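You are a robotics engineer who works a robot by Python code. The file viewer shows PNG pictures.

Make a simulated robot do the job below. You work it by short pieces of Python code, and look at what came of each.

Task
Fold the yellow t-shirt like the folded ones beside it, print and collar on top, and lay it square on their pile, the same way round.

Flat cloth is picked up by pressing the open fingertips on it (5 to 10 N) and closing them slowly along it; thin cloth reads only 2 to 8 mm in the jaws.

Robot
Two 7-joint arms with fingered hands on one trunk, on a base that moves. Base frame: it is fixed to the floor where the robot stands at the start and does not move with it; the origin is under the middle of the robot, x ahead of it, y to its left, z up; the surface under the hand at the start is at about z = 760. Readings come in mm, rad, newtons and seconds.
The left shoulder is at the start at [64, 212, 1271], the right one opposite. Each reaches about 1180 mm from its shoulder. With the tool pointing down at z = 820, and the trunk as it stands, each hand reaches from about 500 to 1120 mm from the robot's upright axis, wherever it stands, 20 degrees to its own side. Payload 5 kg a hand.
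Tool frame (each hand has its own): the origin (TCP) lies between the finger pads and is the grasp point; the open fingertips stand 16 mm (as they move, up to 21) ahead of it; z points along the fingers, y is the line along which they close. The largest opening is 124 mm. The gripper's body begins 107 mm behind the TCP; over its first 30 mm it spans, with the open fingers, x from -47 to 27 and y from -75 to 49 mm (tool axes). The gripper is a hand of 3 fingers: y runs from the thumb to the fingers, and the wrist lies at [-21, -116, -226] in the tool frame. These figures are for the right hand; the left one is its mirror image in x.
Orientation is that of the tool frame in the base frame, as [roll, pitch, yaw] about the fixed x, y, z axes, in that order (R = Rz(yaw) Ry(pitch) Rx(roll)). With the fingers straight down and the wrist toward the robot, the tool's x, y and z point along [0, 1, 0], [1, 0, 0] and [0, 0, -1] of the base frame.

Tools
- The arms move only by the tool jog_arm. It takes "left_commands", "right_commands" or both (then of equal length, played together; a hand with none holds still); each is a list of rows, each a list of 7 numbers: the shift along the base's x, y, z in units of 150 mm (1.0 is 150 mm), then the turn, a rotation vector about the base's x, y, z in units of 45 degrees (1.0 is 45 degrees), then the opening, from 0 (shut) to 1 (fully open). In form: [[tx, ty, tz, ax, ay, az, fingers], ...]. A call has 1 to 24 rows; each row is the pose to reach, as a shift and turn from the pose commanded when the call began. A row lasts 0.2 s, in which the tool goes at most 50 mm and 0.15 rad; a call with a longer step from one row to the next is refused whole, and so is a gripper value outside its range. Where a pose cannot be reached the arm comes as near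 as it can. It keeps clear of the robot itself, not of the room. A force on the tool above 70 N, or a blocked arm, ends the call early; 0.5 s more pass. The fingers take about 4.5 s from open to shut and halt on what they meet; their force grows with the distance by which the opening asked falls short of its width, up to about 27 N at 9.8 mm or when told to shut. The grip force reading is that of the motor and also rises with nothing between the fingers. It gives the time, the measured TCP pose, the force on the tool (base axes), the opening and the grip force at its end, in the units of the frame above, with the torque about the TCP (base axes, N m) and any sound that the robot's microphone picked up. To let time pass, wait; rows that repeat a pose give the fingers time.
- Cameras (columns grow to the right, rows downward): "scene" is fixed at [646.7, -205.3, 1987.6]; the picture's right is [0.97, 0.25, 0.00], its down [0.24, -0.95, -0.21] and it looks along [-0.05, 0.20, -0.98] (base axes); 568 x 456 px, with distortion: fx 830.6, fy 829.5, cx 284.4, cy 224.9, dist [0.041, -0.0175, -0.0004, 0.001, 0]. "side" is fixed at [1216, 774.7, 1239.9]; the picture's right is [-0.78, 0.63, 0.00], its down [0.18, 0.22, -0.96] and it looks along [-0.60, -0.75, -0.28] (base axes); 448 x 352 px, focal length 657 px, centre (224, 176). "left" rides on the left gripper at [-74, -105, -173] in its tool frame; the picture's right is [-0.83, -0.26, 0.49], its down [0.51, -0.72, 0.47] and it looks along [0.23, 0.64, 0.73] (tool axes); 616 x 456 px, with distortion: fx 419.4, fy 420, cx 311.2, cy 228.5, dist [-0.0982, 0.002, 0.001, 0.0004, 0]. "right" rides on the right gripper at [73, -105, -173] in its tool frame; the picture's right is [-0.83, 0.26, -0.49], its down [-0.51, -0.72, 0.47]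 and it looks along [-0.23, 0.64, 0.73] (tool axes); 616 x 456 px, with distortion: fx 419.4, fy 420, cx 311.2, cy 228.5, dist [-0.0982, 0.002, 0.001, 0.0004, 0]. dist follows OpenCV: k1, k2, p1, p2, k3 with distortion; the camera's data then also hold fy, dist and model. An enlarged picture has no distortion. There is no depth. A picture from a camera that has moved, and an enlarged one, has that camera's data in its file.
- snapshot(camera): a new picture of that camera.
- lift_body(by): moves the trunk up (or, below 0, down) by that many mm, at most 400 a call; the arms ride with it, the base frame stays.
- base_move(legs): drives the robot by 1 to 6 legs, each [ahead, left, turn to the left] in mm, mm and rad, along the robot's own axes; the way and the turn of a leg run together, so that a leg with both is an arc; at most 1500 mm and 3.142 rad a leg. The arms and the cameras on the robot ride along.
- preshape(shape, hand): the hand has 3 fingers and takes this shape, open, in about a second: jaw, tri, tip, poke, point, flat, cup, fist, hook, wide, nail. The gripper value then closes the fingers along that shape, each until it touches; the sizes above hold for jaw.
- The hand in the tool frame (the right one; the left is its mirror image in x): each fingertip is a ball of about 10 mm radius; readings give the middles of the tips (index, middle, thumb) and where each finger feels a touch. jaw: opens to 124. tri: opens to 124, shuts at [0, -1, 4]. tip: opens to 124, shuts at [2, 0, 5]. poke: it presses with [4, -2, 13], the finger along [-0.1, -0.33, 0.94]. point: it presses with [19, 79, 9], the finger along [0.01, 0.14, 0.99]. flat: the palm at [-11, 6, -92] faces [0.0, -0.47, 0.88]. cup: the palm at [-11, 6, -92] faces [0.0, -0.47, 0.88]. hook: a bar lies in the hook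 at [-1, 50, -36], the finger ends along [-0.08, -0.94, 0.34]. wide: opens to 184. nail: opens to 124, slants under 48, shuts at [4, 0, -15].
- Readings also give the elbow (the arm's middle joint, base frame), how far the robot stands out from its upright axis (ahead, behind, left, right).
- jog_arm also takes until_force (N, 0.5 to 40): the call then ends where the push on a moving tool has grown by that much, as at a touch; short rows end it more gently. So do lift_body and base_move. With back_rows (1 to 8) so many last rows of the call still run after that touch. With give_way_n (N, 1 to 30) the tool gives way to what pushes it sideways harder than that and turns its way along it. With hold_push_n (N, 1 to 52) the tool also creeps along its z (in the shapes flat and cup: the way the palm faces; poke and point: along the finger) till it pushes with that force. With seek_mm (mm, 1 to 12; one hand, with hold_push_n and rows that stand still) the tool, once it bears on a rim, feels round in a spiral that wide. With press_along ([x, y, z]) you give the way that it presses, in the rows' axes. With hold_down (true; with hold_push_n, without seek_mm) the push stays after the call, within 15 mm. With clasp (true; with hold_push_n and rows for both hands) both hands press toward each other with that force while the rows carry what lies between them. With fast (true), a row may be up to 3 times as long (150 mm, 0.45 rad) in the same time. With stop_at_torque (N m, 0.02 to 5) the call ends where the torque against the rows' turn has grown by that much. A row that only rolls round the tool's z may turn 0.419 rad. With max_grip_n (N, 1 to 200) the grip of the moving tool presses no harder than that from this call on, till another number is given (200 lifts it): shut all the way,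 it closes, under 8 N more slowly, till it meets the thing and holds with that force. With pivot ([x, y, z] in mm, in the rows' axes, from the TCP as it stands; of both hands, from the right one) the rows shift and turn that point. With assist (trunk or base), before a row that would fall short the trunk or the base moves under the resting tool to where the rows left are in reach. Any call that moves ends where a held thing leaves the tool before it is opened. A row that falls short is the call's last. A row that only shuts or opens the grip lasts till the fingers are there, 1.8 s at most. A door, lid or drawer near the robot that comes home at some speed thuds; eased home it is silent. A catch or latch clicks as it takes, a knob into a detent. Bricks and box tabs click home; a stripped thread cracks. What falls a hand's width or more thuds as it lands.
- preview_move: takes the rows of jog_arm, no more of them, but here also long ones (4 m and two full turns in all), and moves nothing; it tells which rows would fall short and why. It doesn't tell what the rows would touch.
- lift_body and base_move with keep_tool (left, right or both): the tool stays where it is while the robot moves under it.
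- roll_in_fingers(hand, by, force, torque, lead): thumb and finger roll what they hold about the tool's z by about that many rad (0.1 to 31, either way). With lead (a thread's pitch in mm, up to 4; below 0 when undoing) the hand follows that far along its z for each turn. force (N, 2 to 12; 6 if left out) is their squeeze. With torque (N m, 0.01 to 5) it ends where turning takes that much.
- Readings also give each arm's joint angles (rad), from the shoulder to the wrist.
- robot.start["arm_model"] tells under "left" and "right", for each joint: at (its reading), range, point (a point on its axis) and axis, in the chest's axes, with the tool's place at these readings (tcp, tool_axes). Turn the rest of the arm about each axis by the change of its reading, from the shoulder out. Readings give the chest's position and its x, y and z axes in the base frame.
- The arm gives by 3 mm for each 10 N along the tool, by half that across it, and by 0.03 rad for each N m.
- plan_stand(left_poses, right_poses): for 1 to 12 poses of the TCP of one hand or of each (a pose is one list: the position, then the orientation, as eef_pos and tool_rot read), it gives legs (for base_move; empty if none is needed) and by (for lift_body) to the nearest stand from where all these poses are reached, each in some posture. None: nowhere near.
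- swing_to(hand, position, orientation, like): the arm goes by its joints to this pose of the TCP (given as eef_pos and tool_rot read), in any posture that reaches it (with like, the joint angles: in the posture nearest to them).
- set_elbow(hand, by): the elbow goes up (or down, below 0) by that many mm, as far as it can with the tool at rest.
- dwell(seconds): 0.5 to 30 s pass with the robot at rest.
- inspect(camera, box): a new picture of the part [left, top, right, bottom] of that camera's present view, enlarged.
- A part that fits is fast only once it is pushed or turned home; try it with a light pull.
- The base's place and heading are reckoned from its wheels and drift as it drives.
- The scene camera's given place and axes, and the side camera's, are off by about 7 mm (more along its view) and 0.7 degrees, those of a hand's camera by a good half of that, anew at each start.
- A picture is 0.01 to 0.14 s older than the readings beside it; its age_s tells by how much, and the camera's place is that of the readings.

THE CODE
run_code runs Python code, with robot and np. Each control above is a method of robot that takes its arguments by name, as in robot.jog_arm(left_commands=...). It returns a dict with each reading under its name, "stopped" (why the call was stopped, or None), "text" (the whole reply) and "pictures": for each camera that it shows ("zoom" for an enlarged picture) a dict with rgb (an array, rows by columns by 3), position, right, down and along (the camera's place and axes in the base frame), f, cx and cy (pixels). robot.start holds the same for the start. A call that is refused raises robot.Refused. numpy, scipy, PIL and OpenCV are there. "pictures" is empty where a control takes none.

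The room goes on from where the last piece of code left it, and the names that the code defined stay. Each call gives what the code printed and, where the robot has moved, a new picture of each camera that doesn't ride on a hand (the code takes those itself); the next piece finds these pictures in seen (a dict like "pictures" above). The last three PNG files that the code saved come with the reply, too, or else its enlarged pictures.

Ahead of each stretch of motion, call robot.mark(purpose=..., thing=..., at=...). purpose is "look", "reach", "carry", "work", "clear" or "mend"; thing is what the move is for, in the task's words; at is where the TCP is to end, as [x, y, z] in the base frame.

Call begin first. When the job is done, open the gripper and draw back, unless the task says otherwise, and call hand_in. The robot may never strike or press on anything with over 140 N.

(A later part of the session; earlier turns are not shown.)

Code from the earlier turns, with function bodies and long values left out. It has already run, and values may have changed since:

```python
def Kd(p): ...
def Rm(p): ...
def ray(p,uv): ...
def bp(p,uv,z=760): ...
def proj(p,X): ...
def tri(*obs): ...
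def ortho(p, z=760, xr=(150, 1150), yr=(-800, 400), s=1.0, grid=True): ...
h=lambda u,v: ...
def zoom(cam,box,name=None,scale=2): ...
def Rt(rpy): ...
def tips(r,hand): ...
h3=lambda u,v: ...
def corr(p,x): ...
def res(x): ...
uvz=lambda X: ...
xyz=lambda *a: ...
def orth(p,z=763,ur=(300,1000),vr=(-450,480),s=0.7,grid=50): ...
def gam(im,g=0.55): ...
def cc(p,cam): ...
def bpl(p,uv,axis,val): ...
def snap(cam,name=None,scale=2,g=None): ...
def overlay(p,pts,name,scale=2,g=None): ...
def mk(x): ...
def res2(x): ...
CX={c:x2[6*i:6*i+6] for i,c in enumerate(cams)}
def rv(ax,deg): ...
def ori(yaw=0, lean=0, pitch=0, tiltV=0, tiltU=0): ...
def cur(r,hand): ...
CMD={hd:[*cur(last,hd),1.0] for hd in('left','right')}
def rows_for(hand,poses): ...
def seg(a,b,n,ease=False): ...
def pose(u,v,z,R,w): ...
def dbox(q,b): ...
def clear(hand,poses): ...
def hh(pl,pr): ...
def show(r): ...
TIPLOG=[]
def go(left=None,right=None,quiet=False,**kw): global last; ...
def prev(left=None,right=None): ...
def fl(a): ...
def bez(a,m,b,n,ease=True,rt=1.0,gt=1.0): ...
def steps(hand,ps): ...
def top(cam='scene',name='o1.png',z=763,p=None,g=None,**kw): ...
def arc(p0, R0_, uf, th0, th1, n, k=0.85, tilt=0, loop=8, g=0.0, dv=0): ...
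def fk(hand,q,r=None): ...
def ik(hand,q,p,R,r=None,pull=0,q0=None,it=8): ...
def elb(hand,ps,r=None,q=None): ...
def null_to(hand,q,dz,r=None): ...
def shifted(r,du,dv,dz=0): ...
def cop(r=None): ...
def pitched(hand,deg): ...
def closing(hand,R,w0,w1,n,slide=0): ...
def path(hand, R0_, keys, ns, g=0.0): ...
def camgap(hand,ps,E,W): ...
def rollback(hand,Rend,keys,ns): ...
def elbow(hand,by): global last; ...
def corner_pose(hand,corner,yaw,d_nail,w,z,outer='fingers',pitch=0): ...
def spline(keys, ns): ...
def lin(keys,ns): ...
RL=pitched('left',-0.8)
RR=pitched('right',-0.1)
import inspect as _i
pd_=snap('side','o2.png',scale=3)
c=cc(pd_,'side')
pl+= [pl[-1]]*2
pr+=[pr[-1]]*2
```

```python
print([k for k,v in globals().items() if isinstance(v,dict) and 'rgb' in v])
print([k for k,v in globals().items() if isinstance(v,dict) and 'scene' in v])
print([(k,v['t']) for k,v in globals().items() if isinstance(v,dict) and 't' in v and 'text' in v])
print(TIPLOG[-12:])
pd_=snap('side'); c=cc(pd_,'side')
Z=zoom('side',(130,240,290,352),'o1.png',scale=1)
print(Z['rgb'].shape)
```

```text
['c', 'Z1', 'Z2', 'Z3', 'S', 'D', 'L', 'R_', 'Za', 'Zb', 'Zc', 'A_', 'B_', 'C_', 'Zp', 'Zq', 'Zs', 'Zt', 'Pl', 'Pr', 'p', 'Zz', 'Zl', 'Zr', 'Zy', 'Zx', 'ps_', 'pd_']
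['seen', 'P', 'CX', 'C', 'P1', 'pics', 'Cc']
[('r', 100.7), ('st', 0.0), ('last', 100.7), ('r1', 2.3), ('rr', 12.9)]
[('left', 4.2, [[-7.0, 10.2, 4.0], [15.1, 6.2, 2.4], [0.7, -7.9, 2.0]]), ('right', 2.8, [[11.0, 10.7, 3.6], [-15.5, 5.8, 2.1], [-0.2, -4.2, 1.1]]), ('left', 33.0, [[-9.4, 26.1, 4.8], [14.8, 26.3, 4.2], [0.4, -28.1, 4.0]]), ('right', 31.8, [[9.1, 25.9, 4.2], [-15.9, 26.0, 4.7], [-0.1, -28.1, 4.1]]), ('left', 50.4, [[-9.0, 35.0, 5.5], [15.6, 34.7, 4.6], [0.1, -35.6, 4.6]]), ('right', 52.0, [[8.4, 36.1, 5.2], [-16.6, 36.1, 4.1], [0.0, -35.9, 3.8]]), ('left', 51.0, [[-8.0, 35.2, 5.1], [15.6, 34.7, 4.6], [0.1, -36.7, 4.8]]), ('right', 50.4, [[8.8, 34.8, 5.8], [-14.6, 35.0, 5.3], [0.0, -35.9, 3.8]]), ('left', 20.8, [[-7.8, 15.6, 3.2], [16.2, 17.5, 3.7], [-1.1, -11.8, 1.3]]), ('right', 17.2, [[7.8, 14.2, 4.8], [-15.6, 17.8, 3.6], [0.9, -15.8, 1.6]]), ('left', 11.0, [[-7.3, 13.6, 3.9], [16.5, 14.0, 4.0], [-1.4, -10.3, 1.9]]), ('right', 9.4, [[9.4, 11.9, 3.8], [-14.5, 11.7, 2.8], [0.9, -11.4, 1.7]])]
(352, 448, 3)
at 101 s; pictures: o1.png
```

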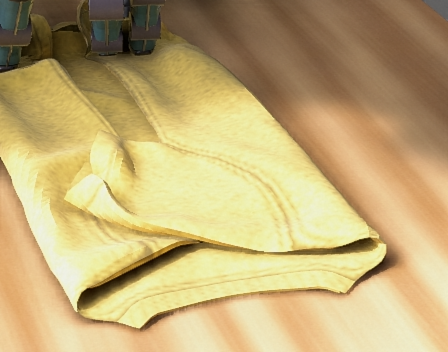

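```python
p0=robot.start['pictures']['scene']
top('scene','o1.png',z=763,p=p0,ur=(330,960),vr=(-400,480),s=0.8)
print(CX)
for nm,q,z in (('tipF',(141,329),762),('tipN',(347,293),762),('shF',(80,315),764),('shN',(385,255),764)):
    print(nm,bpl(cc(Z,'side'),q,2,z))
```

```text
{'scene': array([-0.5,  1.2,  3.8,  0. ,  0. ,  0. ]), 'side': array([ 0.9,  1.8, -1.4, -0. , -0. , -0. ]), 'left': array([ 1.9, -1.8, -2.4, -0. , -0. ,  0. ]), 'right': array([-0.3,  1.6, -5.6,  0. ,  0. , -0. ])}
tipF [676.8 351.5 762. ]
tipN [567.9 354.5 762. ]
shF [702.4 331.4 764. ]
shN [535. 328. 764.]
at 101 s; pictures: o1.png
```

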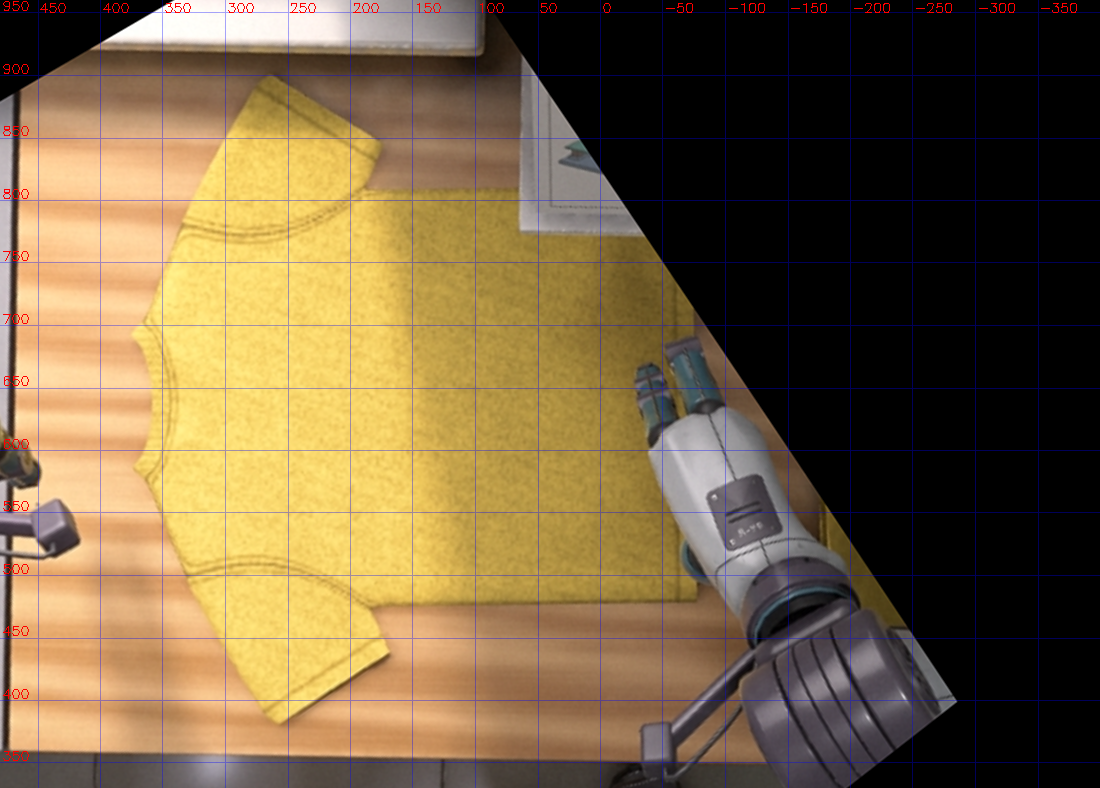

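```python
def pr_(hd):
    R=CMD[hd][1]; y=uvz(R[:,1]); return uvz(CMD[hd][0]), np.degrees(np.arctan2(y[1],y[0])), np.degrees(np.arcsin(y[2]))
print(pr_('left'),pr_('right'))
l0=uvz(CMD['left'][0]); r0=uvz(CMD['right'][0])
KL=[(*l0,-80,pr_('left')[2],0),(672,14,822,-81,2,0),(668,66,870,-85,7,0),(665,125,885,-90,12,0),(662,180,868,-95,18,0),(660,220,836,-98,23,0),(659,235,812,-100,26,0)]
KR=[(*r0,76,pr_('right')[2],0),(583,9,825,77,-1,0),(580,63,873,83,-3,0),(577,123,888,89,-6,0),(574,180,871,94,-9,0),(572,221,839,98,-12,0),(571,237,815,100,-14,0)]
ns=[3,3,2,2,3,3]
PL=spline(KL,ns); PR=spline(KR,ns)
print(steps('left',PL),steps('right',PR),'hh',hh(PL,PR),clear('left',PL),clear('right',PR))
for hd,ps in (('left',PL),('right',PR)):
    E,Q,W=elb(hd,ps); print(hd,E[[0,7,-1]],Q[[0,7,-1]].round(2),camgap(hd,ps,E,W))
prev(PL,PR)
```

```text
(array([673. ,   1.3, 771.1]), np.float64(-80.0), np.float64(-1.0)) (array([583.8,  -3.6, 774.4]), np.float64(76.00000000000003), np.float64(0.4))
(np.float64(31.5), 0.073) (np.float64(32.0), 0.061) hh 13 {'shelf': 39, 'table': 46} {'table': 50}
left [[ 407.7  473.7 1000.4]
 [ 388.3  602.2  998.3]
 [ 330.6  650.9  953.6]] [[ 1.4  0.  -1.1  1.2  1.1 -1.1 -0.5]
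 [ 1.3  0.3 -1.   1.5  1.4 -1.1 -0.7]
 [ 1.2  0.4 -0.8  1.3  1.8 -1.3 -1.3]] [103, 103, 103, 102, 101, 99, 96, 93, 88, 84, 82, 80, 78, 77, 76, 75]
right [[ 161.5 -253.1  939.7]
 [ 260.1 -200.3  953.1]
 [ 303.1 -116.2  932.3]] [[ 0.8  0.7 -0.3  1.8  1.3 -1.4 -0.9]
 [ 1.   0.6 -0.5  1.9  1.3 -1.6 -0.8]
 [ 1.1  0.4 -0.8  1.8  1.1 -1.7 -0.8]] [70, 70, 69, 68, 66, 65, 64, 63, 62, 61, 61, 60, 60, 60, 60, 60]
every row is in reach
left fingertips at the last pose, as now bent (base frame): [[687.0, 0.0, 814.0], [708.0, -12.0, 814.0], [704.0, 17.0, 807.0]]
right fingertips at the last pose, as now bent (base frame): [[610.0, 50.0, 809.0], [633.0, 46.0, 810.0], [614.0, 27.0, 817.0]]
at 101 s; pictures: scene, side
```

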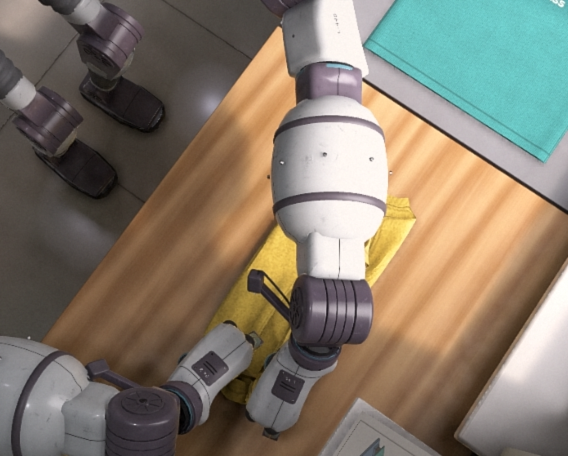

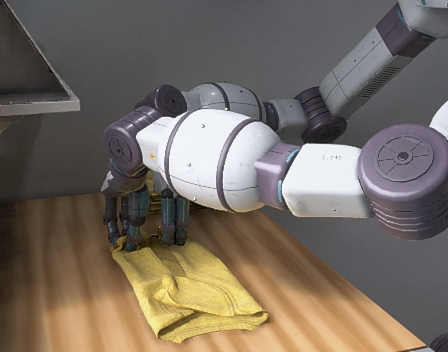

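```python
robot.mark(purpose='work',thing='yellow t-shirt (fold the hem up to the collar)',at=[float(x) for x in PL[-1][0]])
r=go(PL[:8],PR[:8])
snap('left','o1.png',g=0.7); snap('right','o2.png',g=0.7); zoom('side',(90,130,340,352),'o3.png')
```

```text
t 103.5 stopped: None
left [666.1 127.8 884.2] err [ 1.1  2.8 -0.8] 0.0 F [0.3 0.1 0.1] w 7.4 gf 26.7 elbow [388.  603.1 996.1]
   tips [[-7.6, 14.4, 5.4], [16.0, 12.2, 5.3], [-1.0, -10.4, 2.0]] q [1.321, 0.312, -0.953, 1.484, 1.436, -1.155, -0.747]
right [577.2 124.1 888.9] err [0.2 1.1 0.9] 0.2 F [-0.  -0.2  0.4] w 4.0 gf 27.0 elbow [ 261.6 -202.8  955. ]
   tips [[7.9, 12.0, 4.8], [-15.7, 9.8, 3.8], [1.0, -11.3, 3.0]] q [1.011, 0.62, -0.522, 1.881, 1.288, -1.641, -0.766]
   left joints allow a turn about the tool's z of : [2.443, -1.571]
   right joints allow a turn about the tool's z of : [2.793, -1.571]
at 104 s; pictures: scene, side, o1.png, o2.png, o3.png
```

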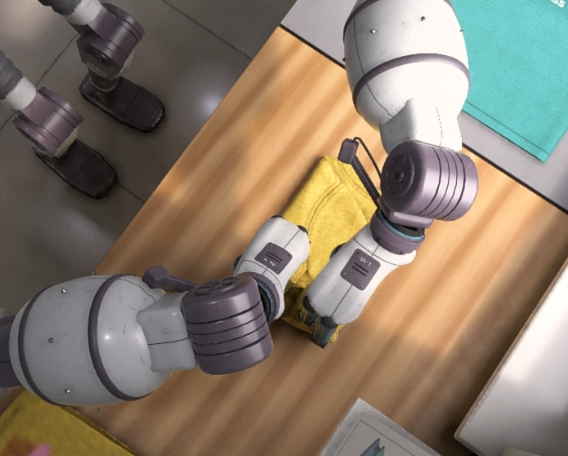

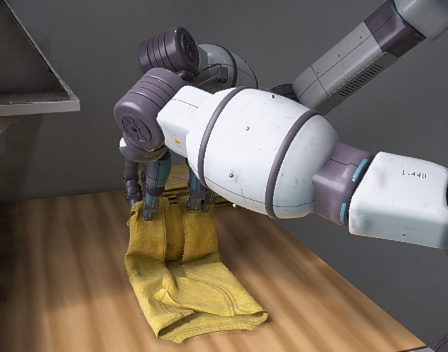

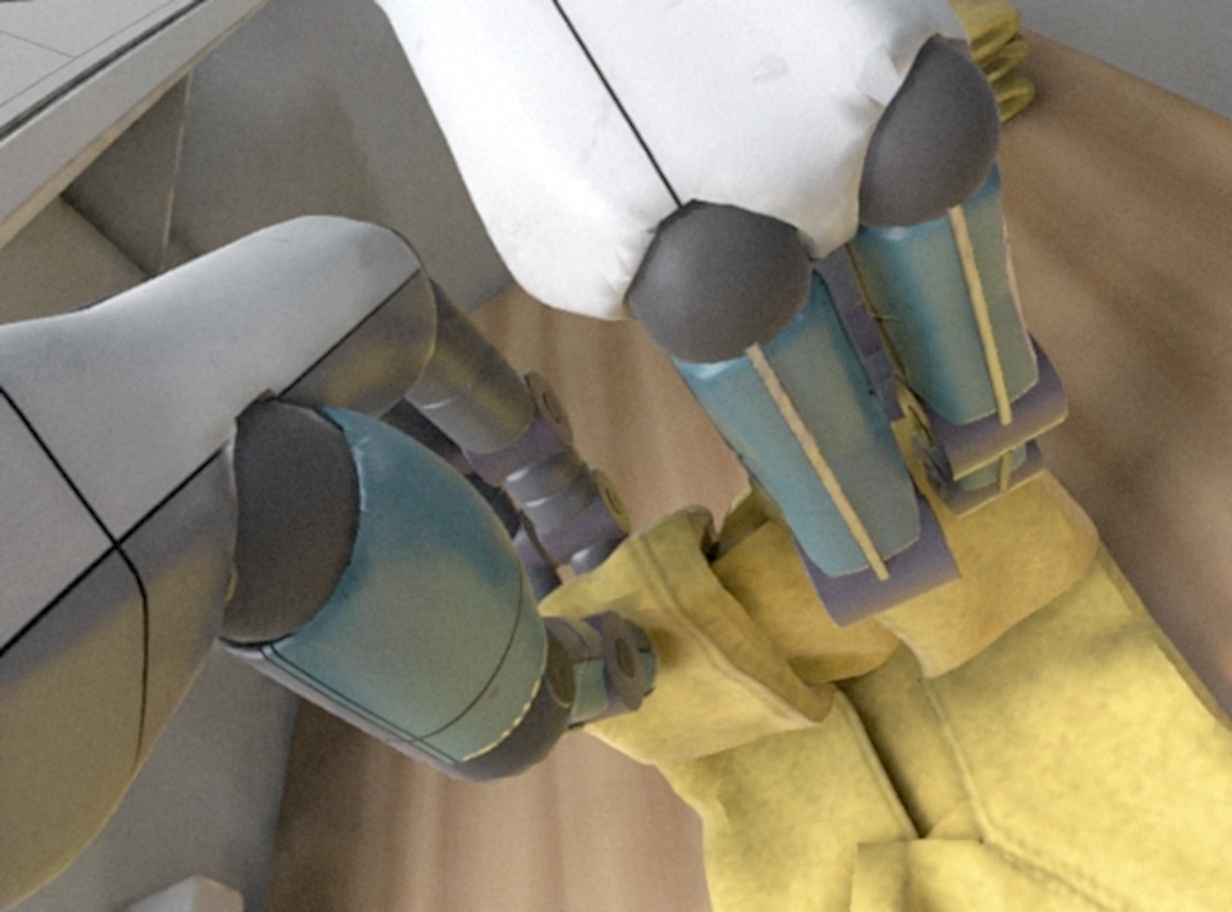

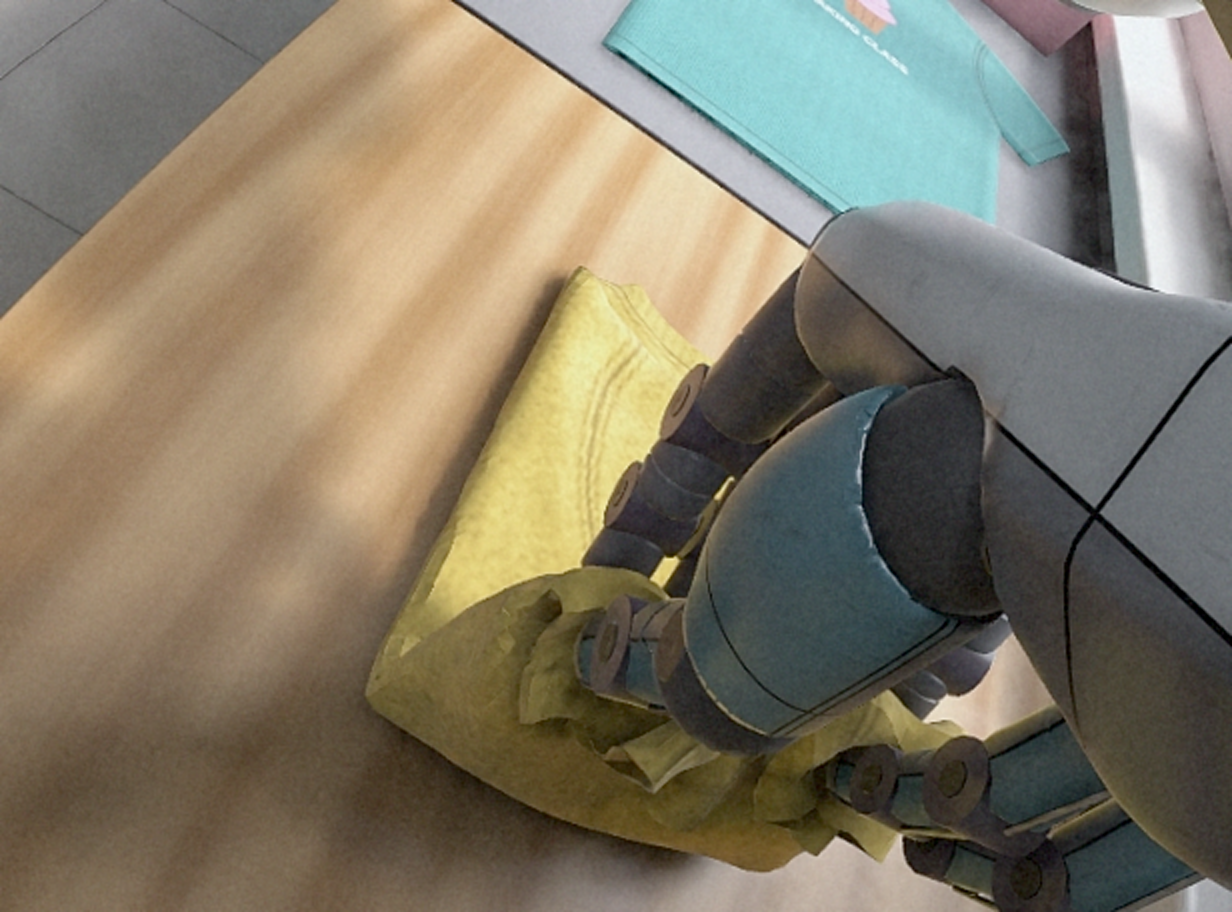

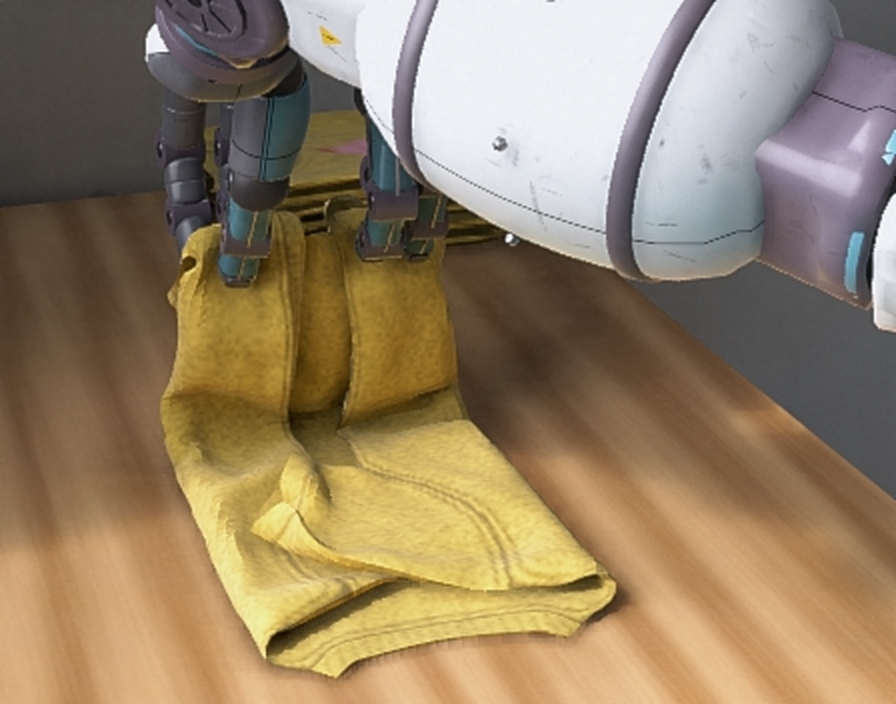

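```python
r=go(PL[8:],PR[8:])
Pl=snap('left','o1.png',g=0.7); Pr=snap('right','o2.png',g=0.7); Zs=zoom('side',(110,200,310,352),'o3.png')
```

```text
t 106.4 stopped: None
left [659.8 236.2 811.7] err [ 0.8  1.2 -0.3] 0.3 F [ 0.1 -0.1  0. ] w 7.2 gf 26.8 elbow [330.  650.9 952.1]
   tips [[-7.6, 14.4, 5.4], [16.0, 12.2, 5.3], [-1.0, -10.4, 2.0]] q [1.154, 0.407, -0.791, 1.332, 1.789, -1.262, -1.3]
right [570.8 236.4 815.6] err [-0.2 -0.6  0.6] 0.3 F [-0.1 -0.3  0.2] w 3.6 gf 26.7 elbow [ 303.3 -118.7  932. ]
   tips [[8.3, 10.7, 4.9], [-15.7, 9.8, 3.8], [1.7, -11.7, 2.8]] q [1.075, 0.436, -0.764, 1.778, 1.098, -1.658, -0.824]
   left joints allow a turn about the tool's z of : [1.92, -1.745]
   right joints allow a turn about the tool's z of : [3.142, -2.618]
at 106 s; pictures: scene, side, o1.png, o2.png, o3.png
```

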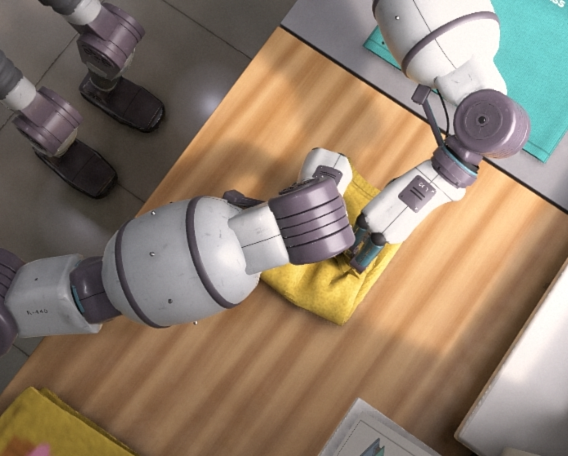

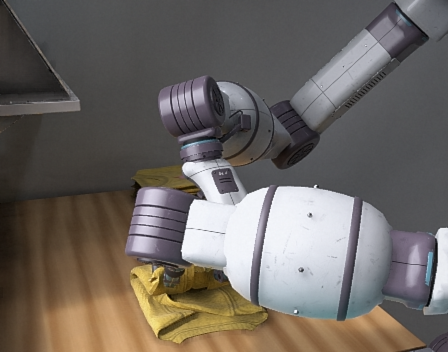

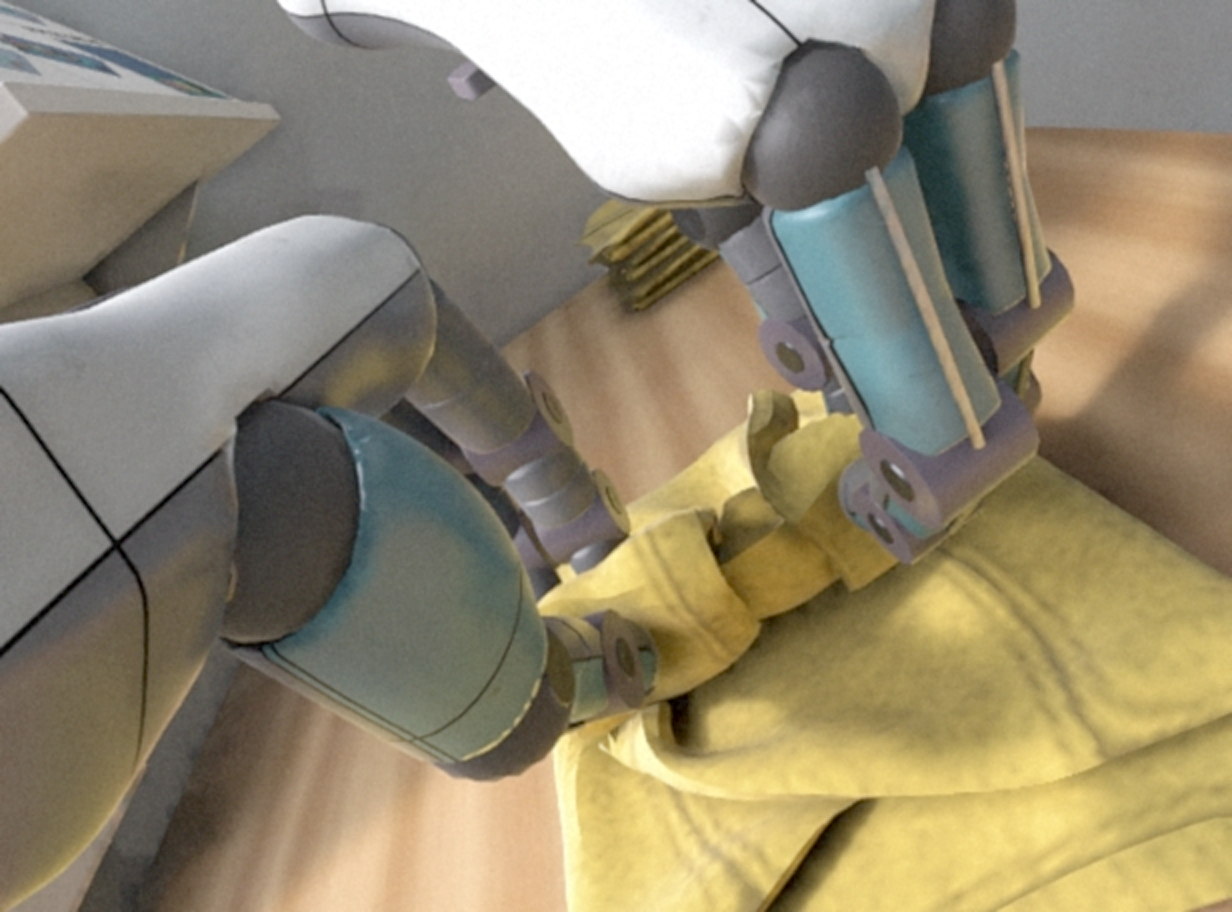

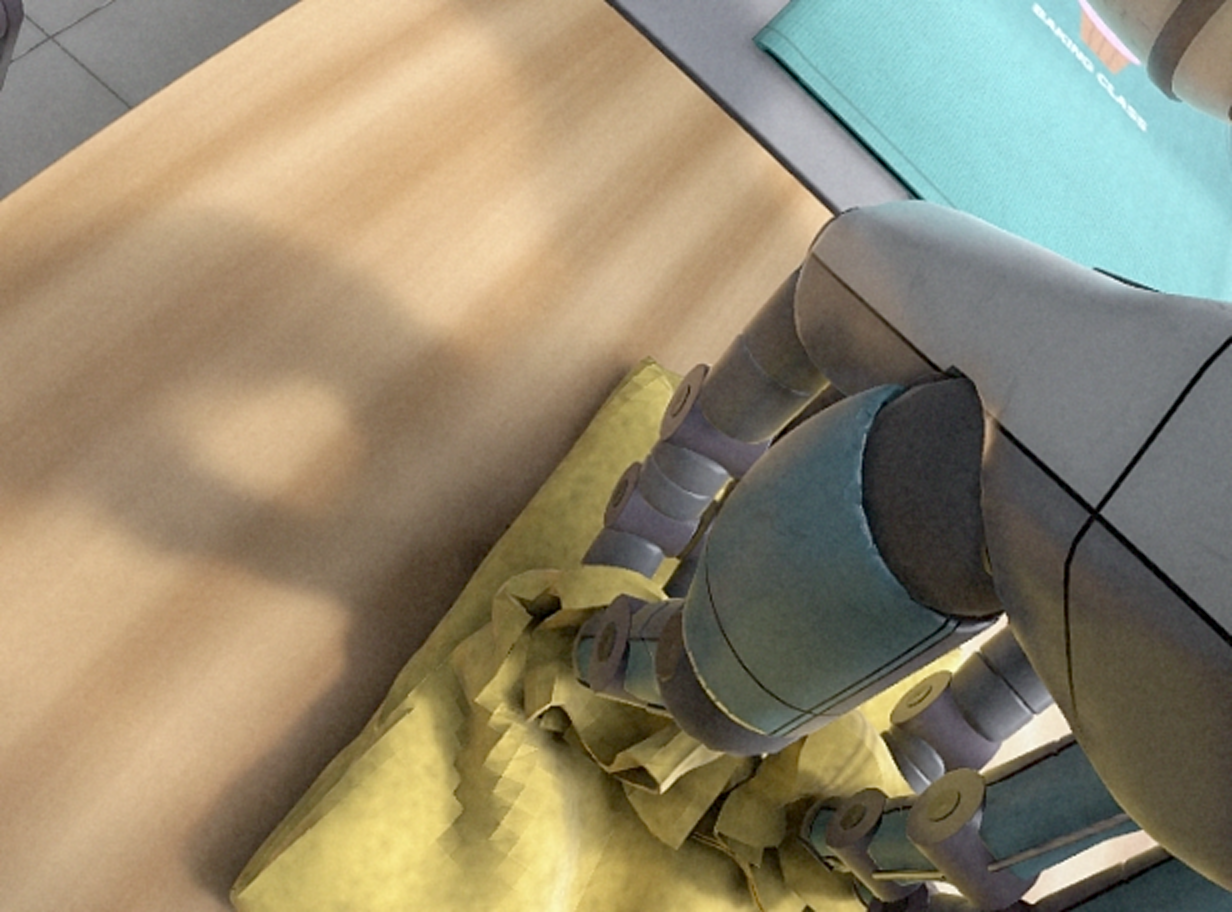

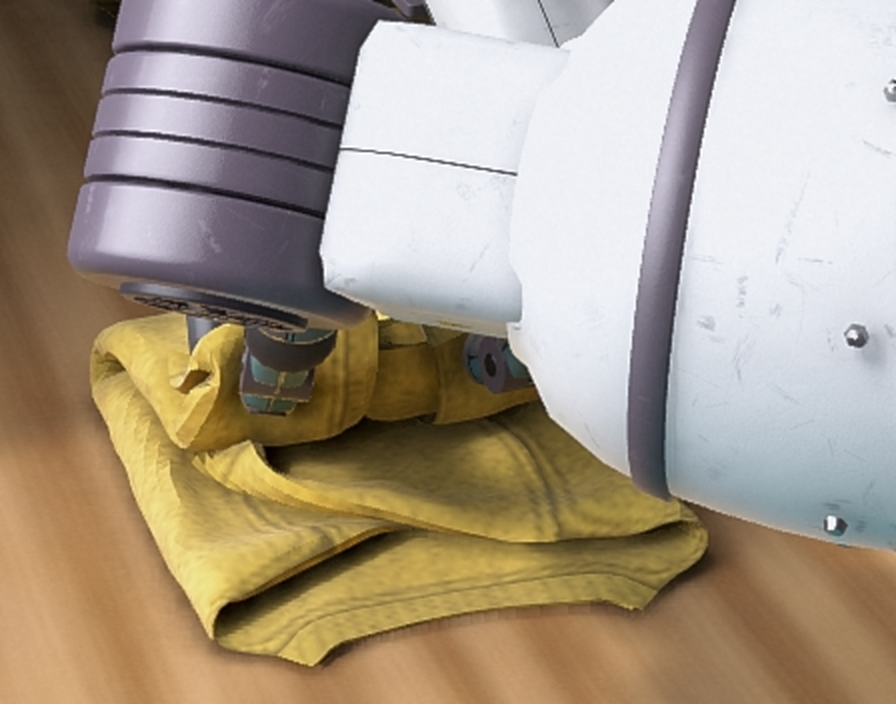

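```python
top('scene','o1.png',z=772,ur=(460,780),vr=(40,420),s=0.4,grid=20)
print(bpl(cc(Pr,'right'),h(232,893) ,2,770), bpl(cc(Pr,'right'),h(645,357),2,770))
print(bpl(cc(Zs,'side'),h(315,666),2,762),bpl(cc(Zs,'side'),h(640,609),2,762),bpl(cc(Zs,'side'),h(92,365),2,772))
```

```text
[535.1 125.  770. ] [538.1 327.8 770. ]
[676.7 350.4 762. ] [569.2 353.2 762. ] [698.4 132.4 772. ]
at 106 s; pictures: o1.png
```

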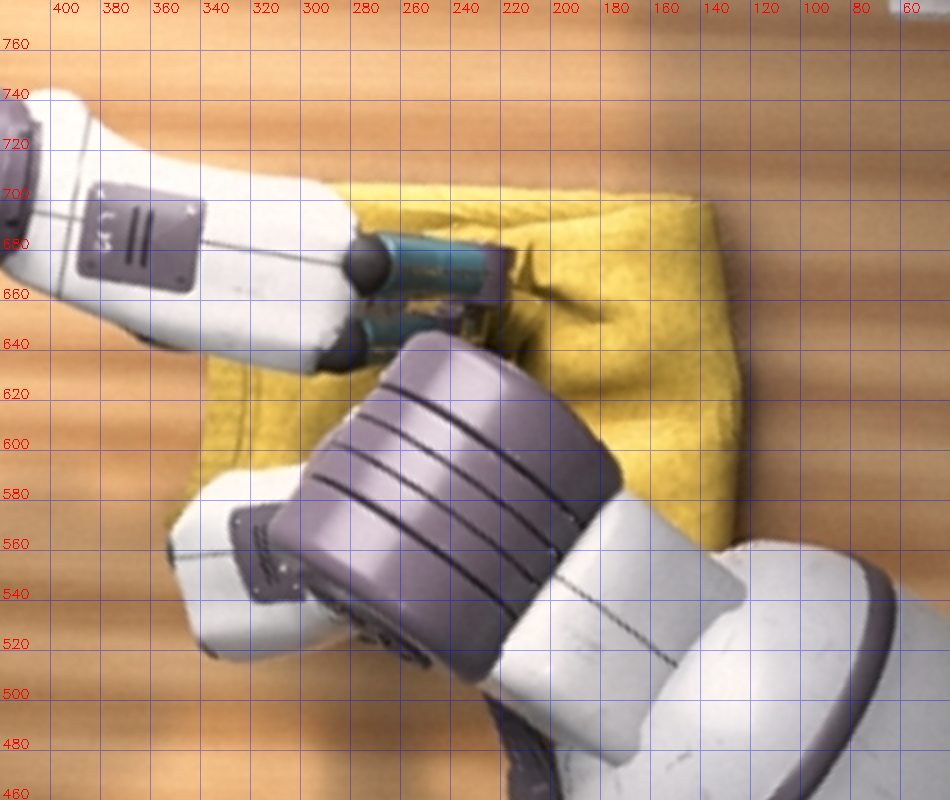

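```python
KL=[(659,235,812,-100,26,0),(659,246,807,-99,14,22),(659,262,804,-97,2,32),(659,300,802,-95,-6,32),(659,345,802,-95,-6,32),(659,372,822,-95,-4,32),(659,385,860,-95,0,32)]
KR=[(571,237,815,100,-14,0),(571,248,810,99,-6,22),(571,264,807,97,2,32),(571,302,805,95,8,32),(571,347,805,95,8,32),(571,374,825,95,6,32),(571,387,863,95,2,32)]
ns=[4,3,3,3,2,2]
PL=spline(KL,ns); PR=spline(KR,ns)
print(steps('left',PL),steps('right',PR),'hh',hh(PL,PR),clear('left',PL),clear('right',PR))
for hd,ps in (('left',PL),('right',PR)):
    E,Q,W=elb(hd,ps); print(hd,E[[0,7,-1]],Q[[0,7,-1]].round(2),camgap(hd,ps,E,W))
prev(PL,PR)
```

```text
(np.float64(22.2), 0.076) (np.float64(22.2), 0.051) hh 10 {'table': 52} {'table': 61}
left [[ 333.3  652.5  955.9]
 [ 362.   673.1 1001.6]
 [ 331.1  752.3 1032.4]] [[ 1.2  0.4 -0.8  1.4  1.8 -1.3 -1.3]
 [ 1.3  0.5 -1.   1.5  1.4 -1.3 -0.9]
 [ 1.3  0.7 -0.9  1.6  1.6 -1.4 -1. ]] [75, 76, 76, 77, 77, 78, 79, 79, 79, 79, 78, 77, 76, 75, 74, 73, 72]
right [[ 300.7 -118.6  929.7]
 [ 265.6 -111.1  899.5]
 [ 320.8  -29.2  912.5]] [[ 1.1  0.4 -0.8  1.8  1.1 -1.6 -0.8]
 [ 1.   0.4 -0.6  1.7  1.2 -1.5 -0.9]
 [ 1.1  0.2 -0.7  1.7  1.1 -1.5 -0.7]] [60, 61, 61, 62, 63, 64, 66, 67, 69, 71, 72, 73, 74, 74, 75, 75, 76]
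every row is in reach
left fingertips at the last pose, as now bent (base frame): [[736.0, 141.0, 855.0], [759.0, 133.0, 855.0], [753.0, 160.0, 858.0]]
right fingertips at the last pose, as now bent (base frame): [[660.0, 192.0, 859.0], [683.0, 185.0, 860.0], [661.0, 168.0, 860.0]]
at 106 s; pictures: scene, side
```

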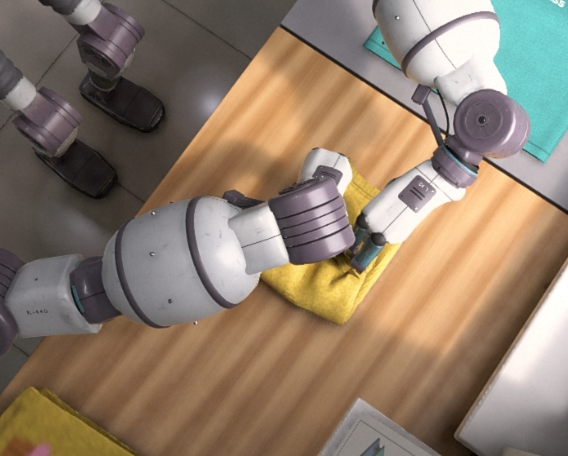

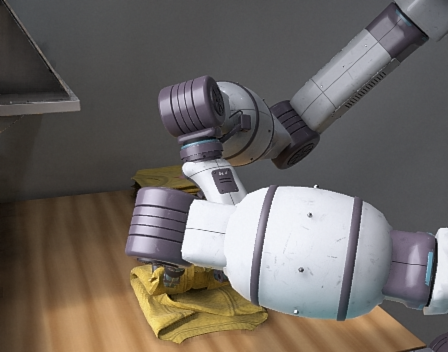

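```python
robot.mark(purpose='work',thing='yellow t-shirt (let go of the hem and stroke it flat)',at=[float(x) for x in PL[12][0]])
r=go(PL[:10],PR[:10])
Pl=snap('left','o1.png',g=0.8); Pr=snap('right','o2.png',g=0.8); Zs=zoom('side',(110,200,310,352),'o3.png')
```

```text
t 109.0 stopped: None
left [659.6 302.3 801.5] err [ 0.6  2.3 -0.5] 0.2 F [ 0.5 -0.  -0.3] w 31.4 gf 0.1 elbow [ 360.6  688.  1009.9]
   tips [[-9.2, 25.7, 5.2], [16.1, 26.2, 4.6], [0.0, -27.5, 3.3]] q [1.311, 0.501, -1.021, 1.506, 1.381, -1.328, -0.888]
right [571.4 301.6 805.6] err [ 0.4 -0.4  0.6] 0.2 F [ 0.3 -0.2  0.3] w 31.0 gf 0.1 elbow [263.2 -95.4 890.9]
   tips [[8.6, 25.1, 5.5], [-14.7, 24.6, 4.9], [-0.7, -26.6, 4.3]] q [0.944, 0.377, -0.625, 1.726, 1.257, -1.436, -0.904]
   left joints allow a turn about the tool's z of : [2.443, -1.745]
   right joints allow a turn about the tool's z of : [2.443, -1.222]
at 110 s; pictures: scene, side, o1.png, o2.png, o3.png
```

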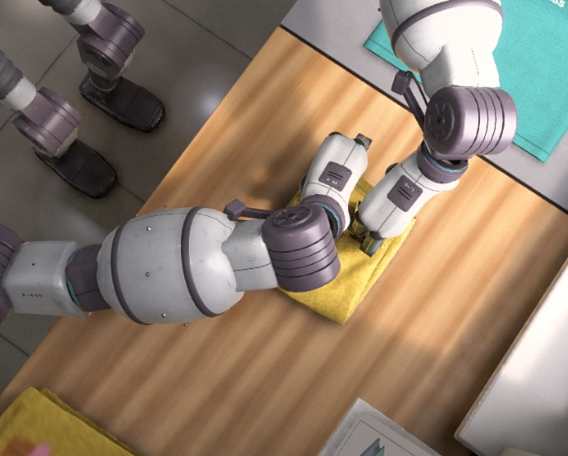

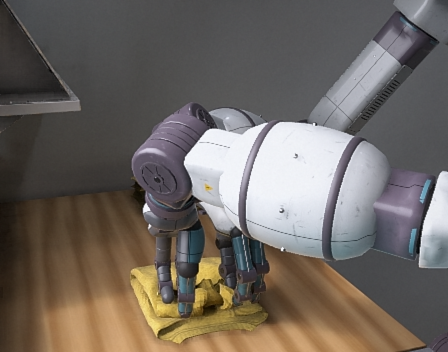

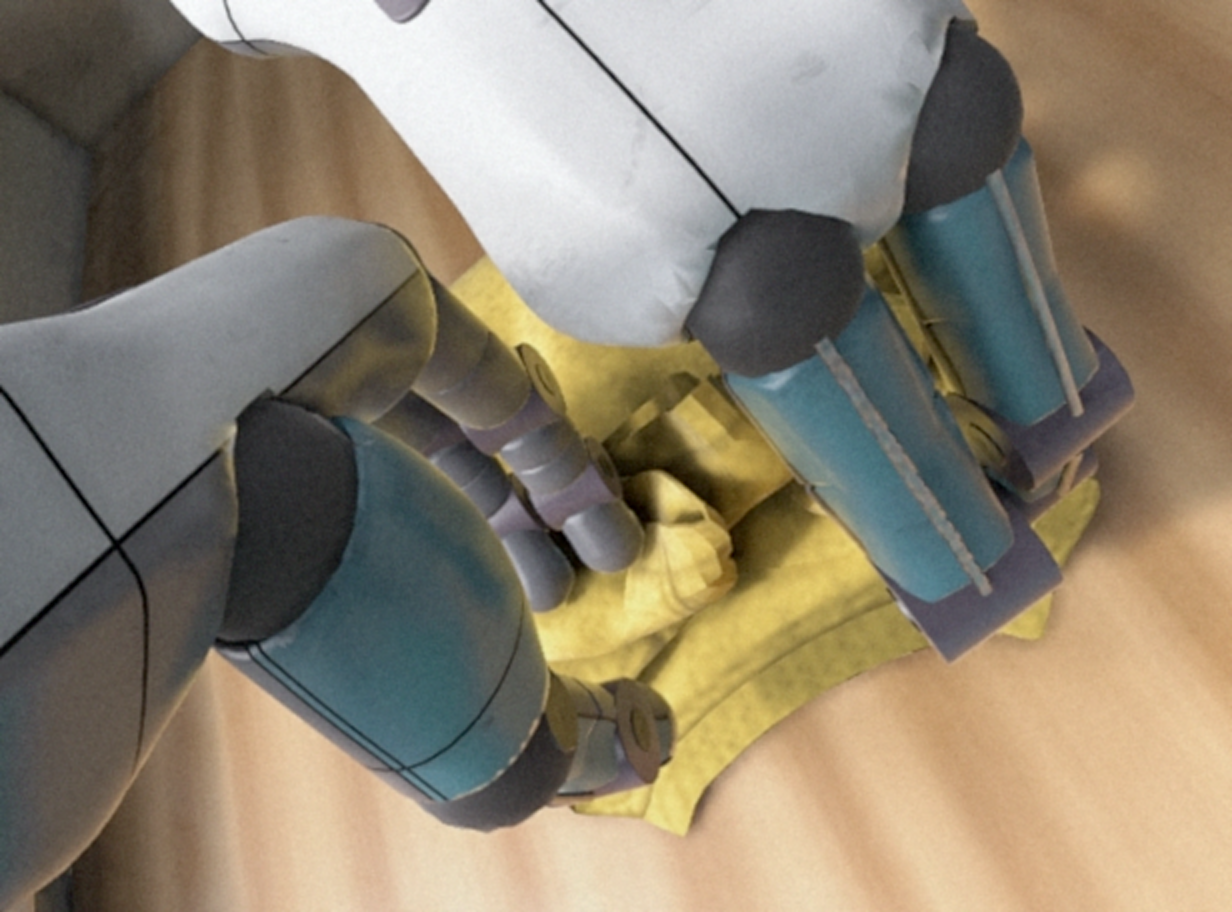

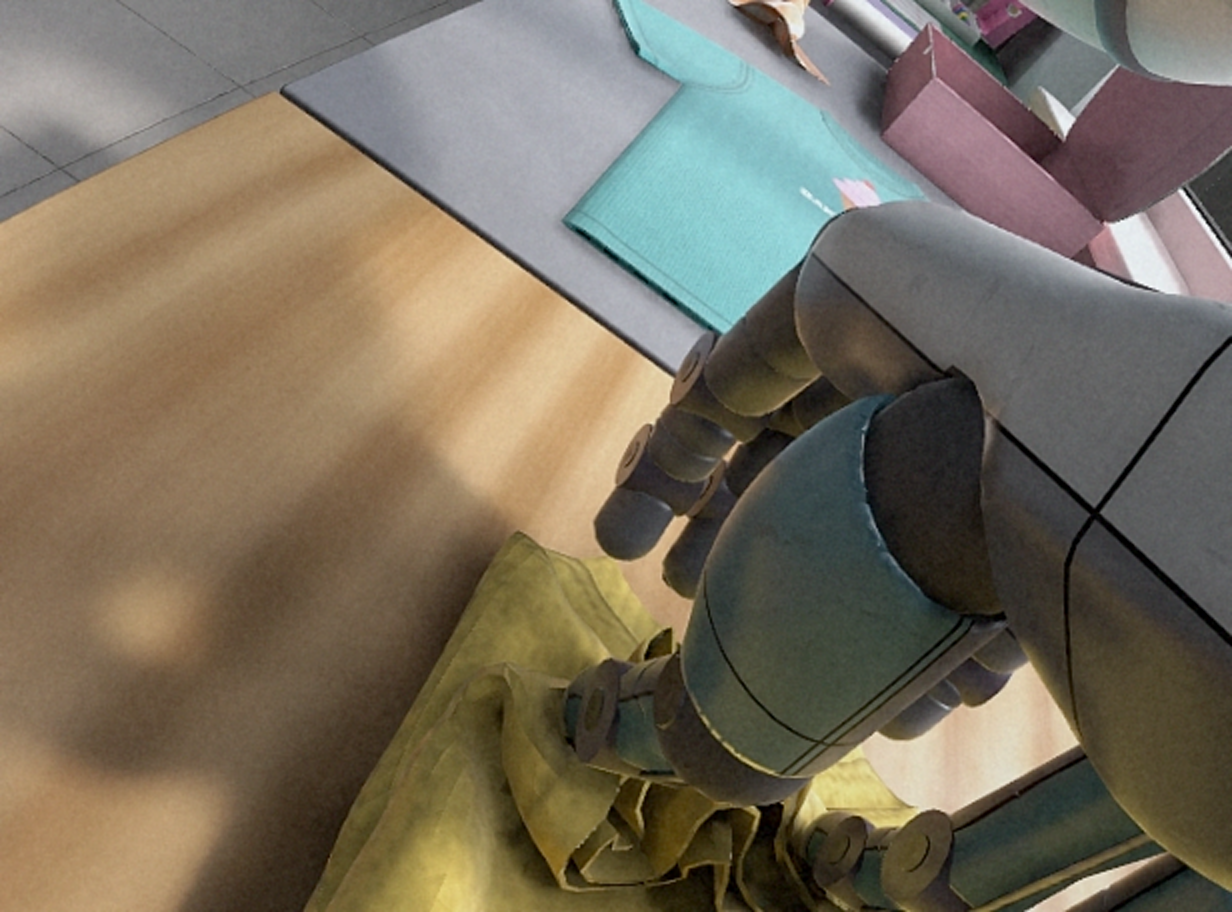

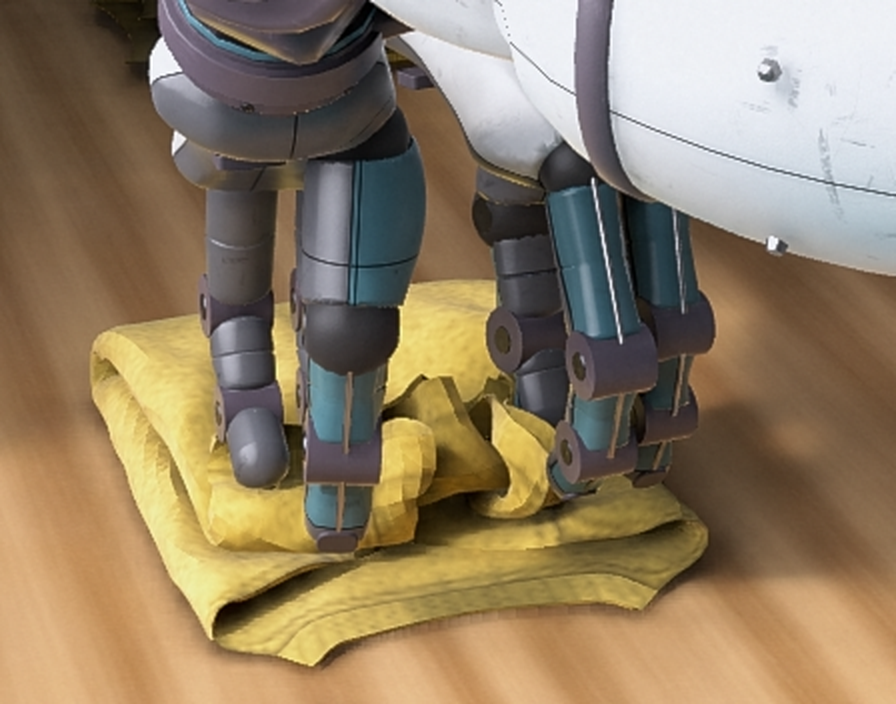

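```python
KL=[(659,300,802,-95,-6,32),(659,325,798,-95,-6,32),(659,355,796,-95,-6,32),(659,380,815,-95,-4,32),(659,390,860,-95,0,32)]
KR=[(571,302,805,95,8,32),(572,327,801,95,8,32),(572,357,799,95,8,32),(572,382,818,95,6,32),(572,392,863,95,2,32)]
ns=[2,2,2,2]
PL=spline(KL,ns); PR=spline(KR,ns)
print(steps('left',PL),steps('right',PR),'hh',hh(PL,PR))
r=go(PL,PR)
Pl=snap('left','o1.png',g=0.8); Pr=snap('right','o2.png',g=0.8); Zs=zoom('side',(110,200,310,352),'o3.png')
```

```text
(np.float64(26.6), 0.04) (np.float64(26.6), 0.04) hh 9
t 111.6 stopped: None
left [659.3 391.9 860.2] err [0.3 1.9 0.2] 0.2 F [ 0.5 -0.   0.1] w 31.4 gf 0.2 elbow [ 328.9  755.2 1034. ]
   tips [[-9.2, 25.7, 5.2], [16.1, 26.2, 4.6], [0.0, -27.5, 3.3]] q [1.299, 0.66, -0.908, 1.564, 1.567, -1.372, -0.997]
right [571.  391.2 863.7] err [-1.  -0.8  0.7] 0.4 F [-0.1 -0.  -0.2] w 31.2 gf 0.0 elbow [319.6 -25.3 911. ]
   tips [[8.6, 25.1, 5.5], [-14.7, 24.6, 4.9], [-0.7, -26.6, 4.3]] q [1.073, 0.23, -0.724, 1.73, 1.115, -1.524, -0.695]
   left joints allow a turn about the tool's z of : [2.269, -1.571]
   right joints allow a turn about the tool's z of : [2.269, -1.396]
at 112 s; pictures: scene, side, o1.png, o2.png, o3.png
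```

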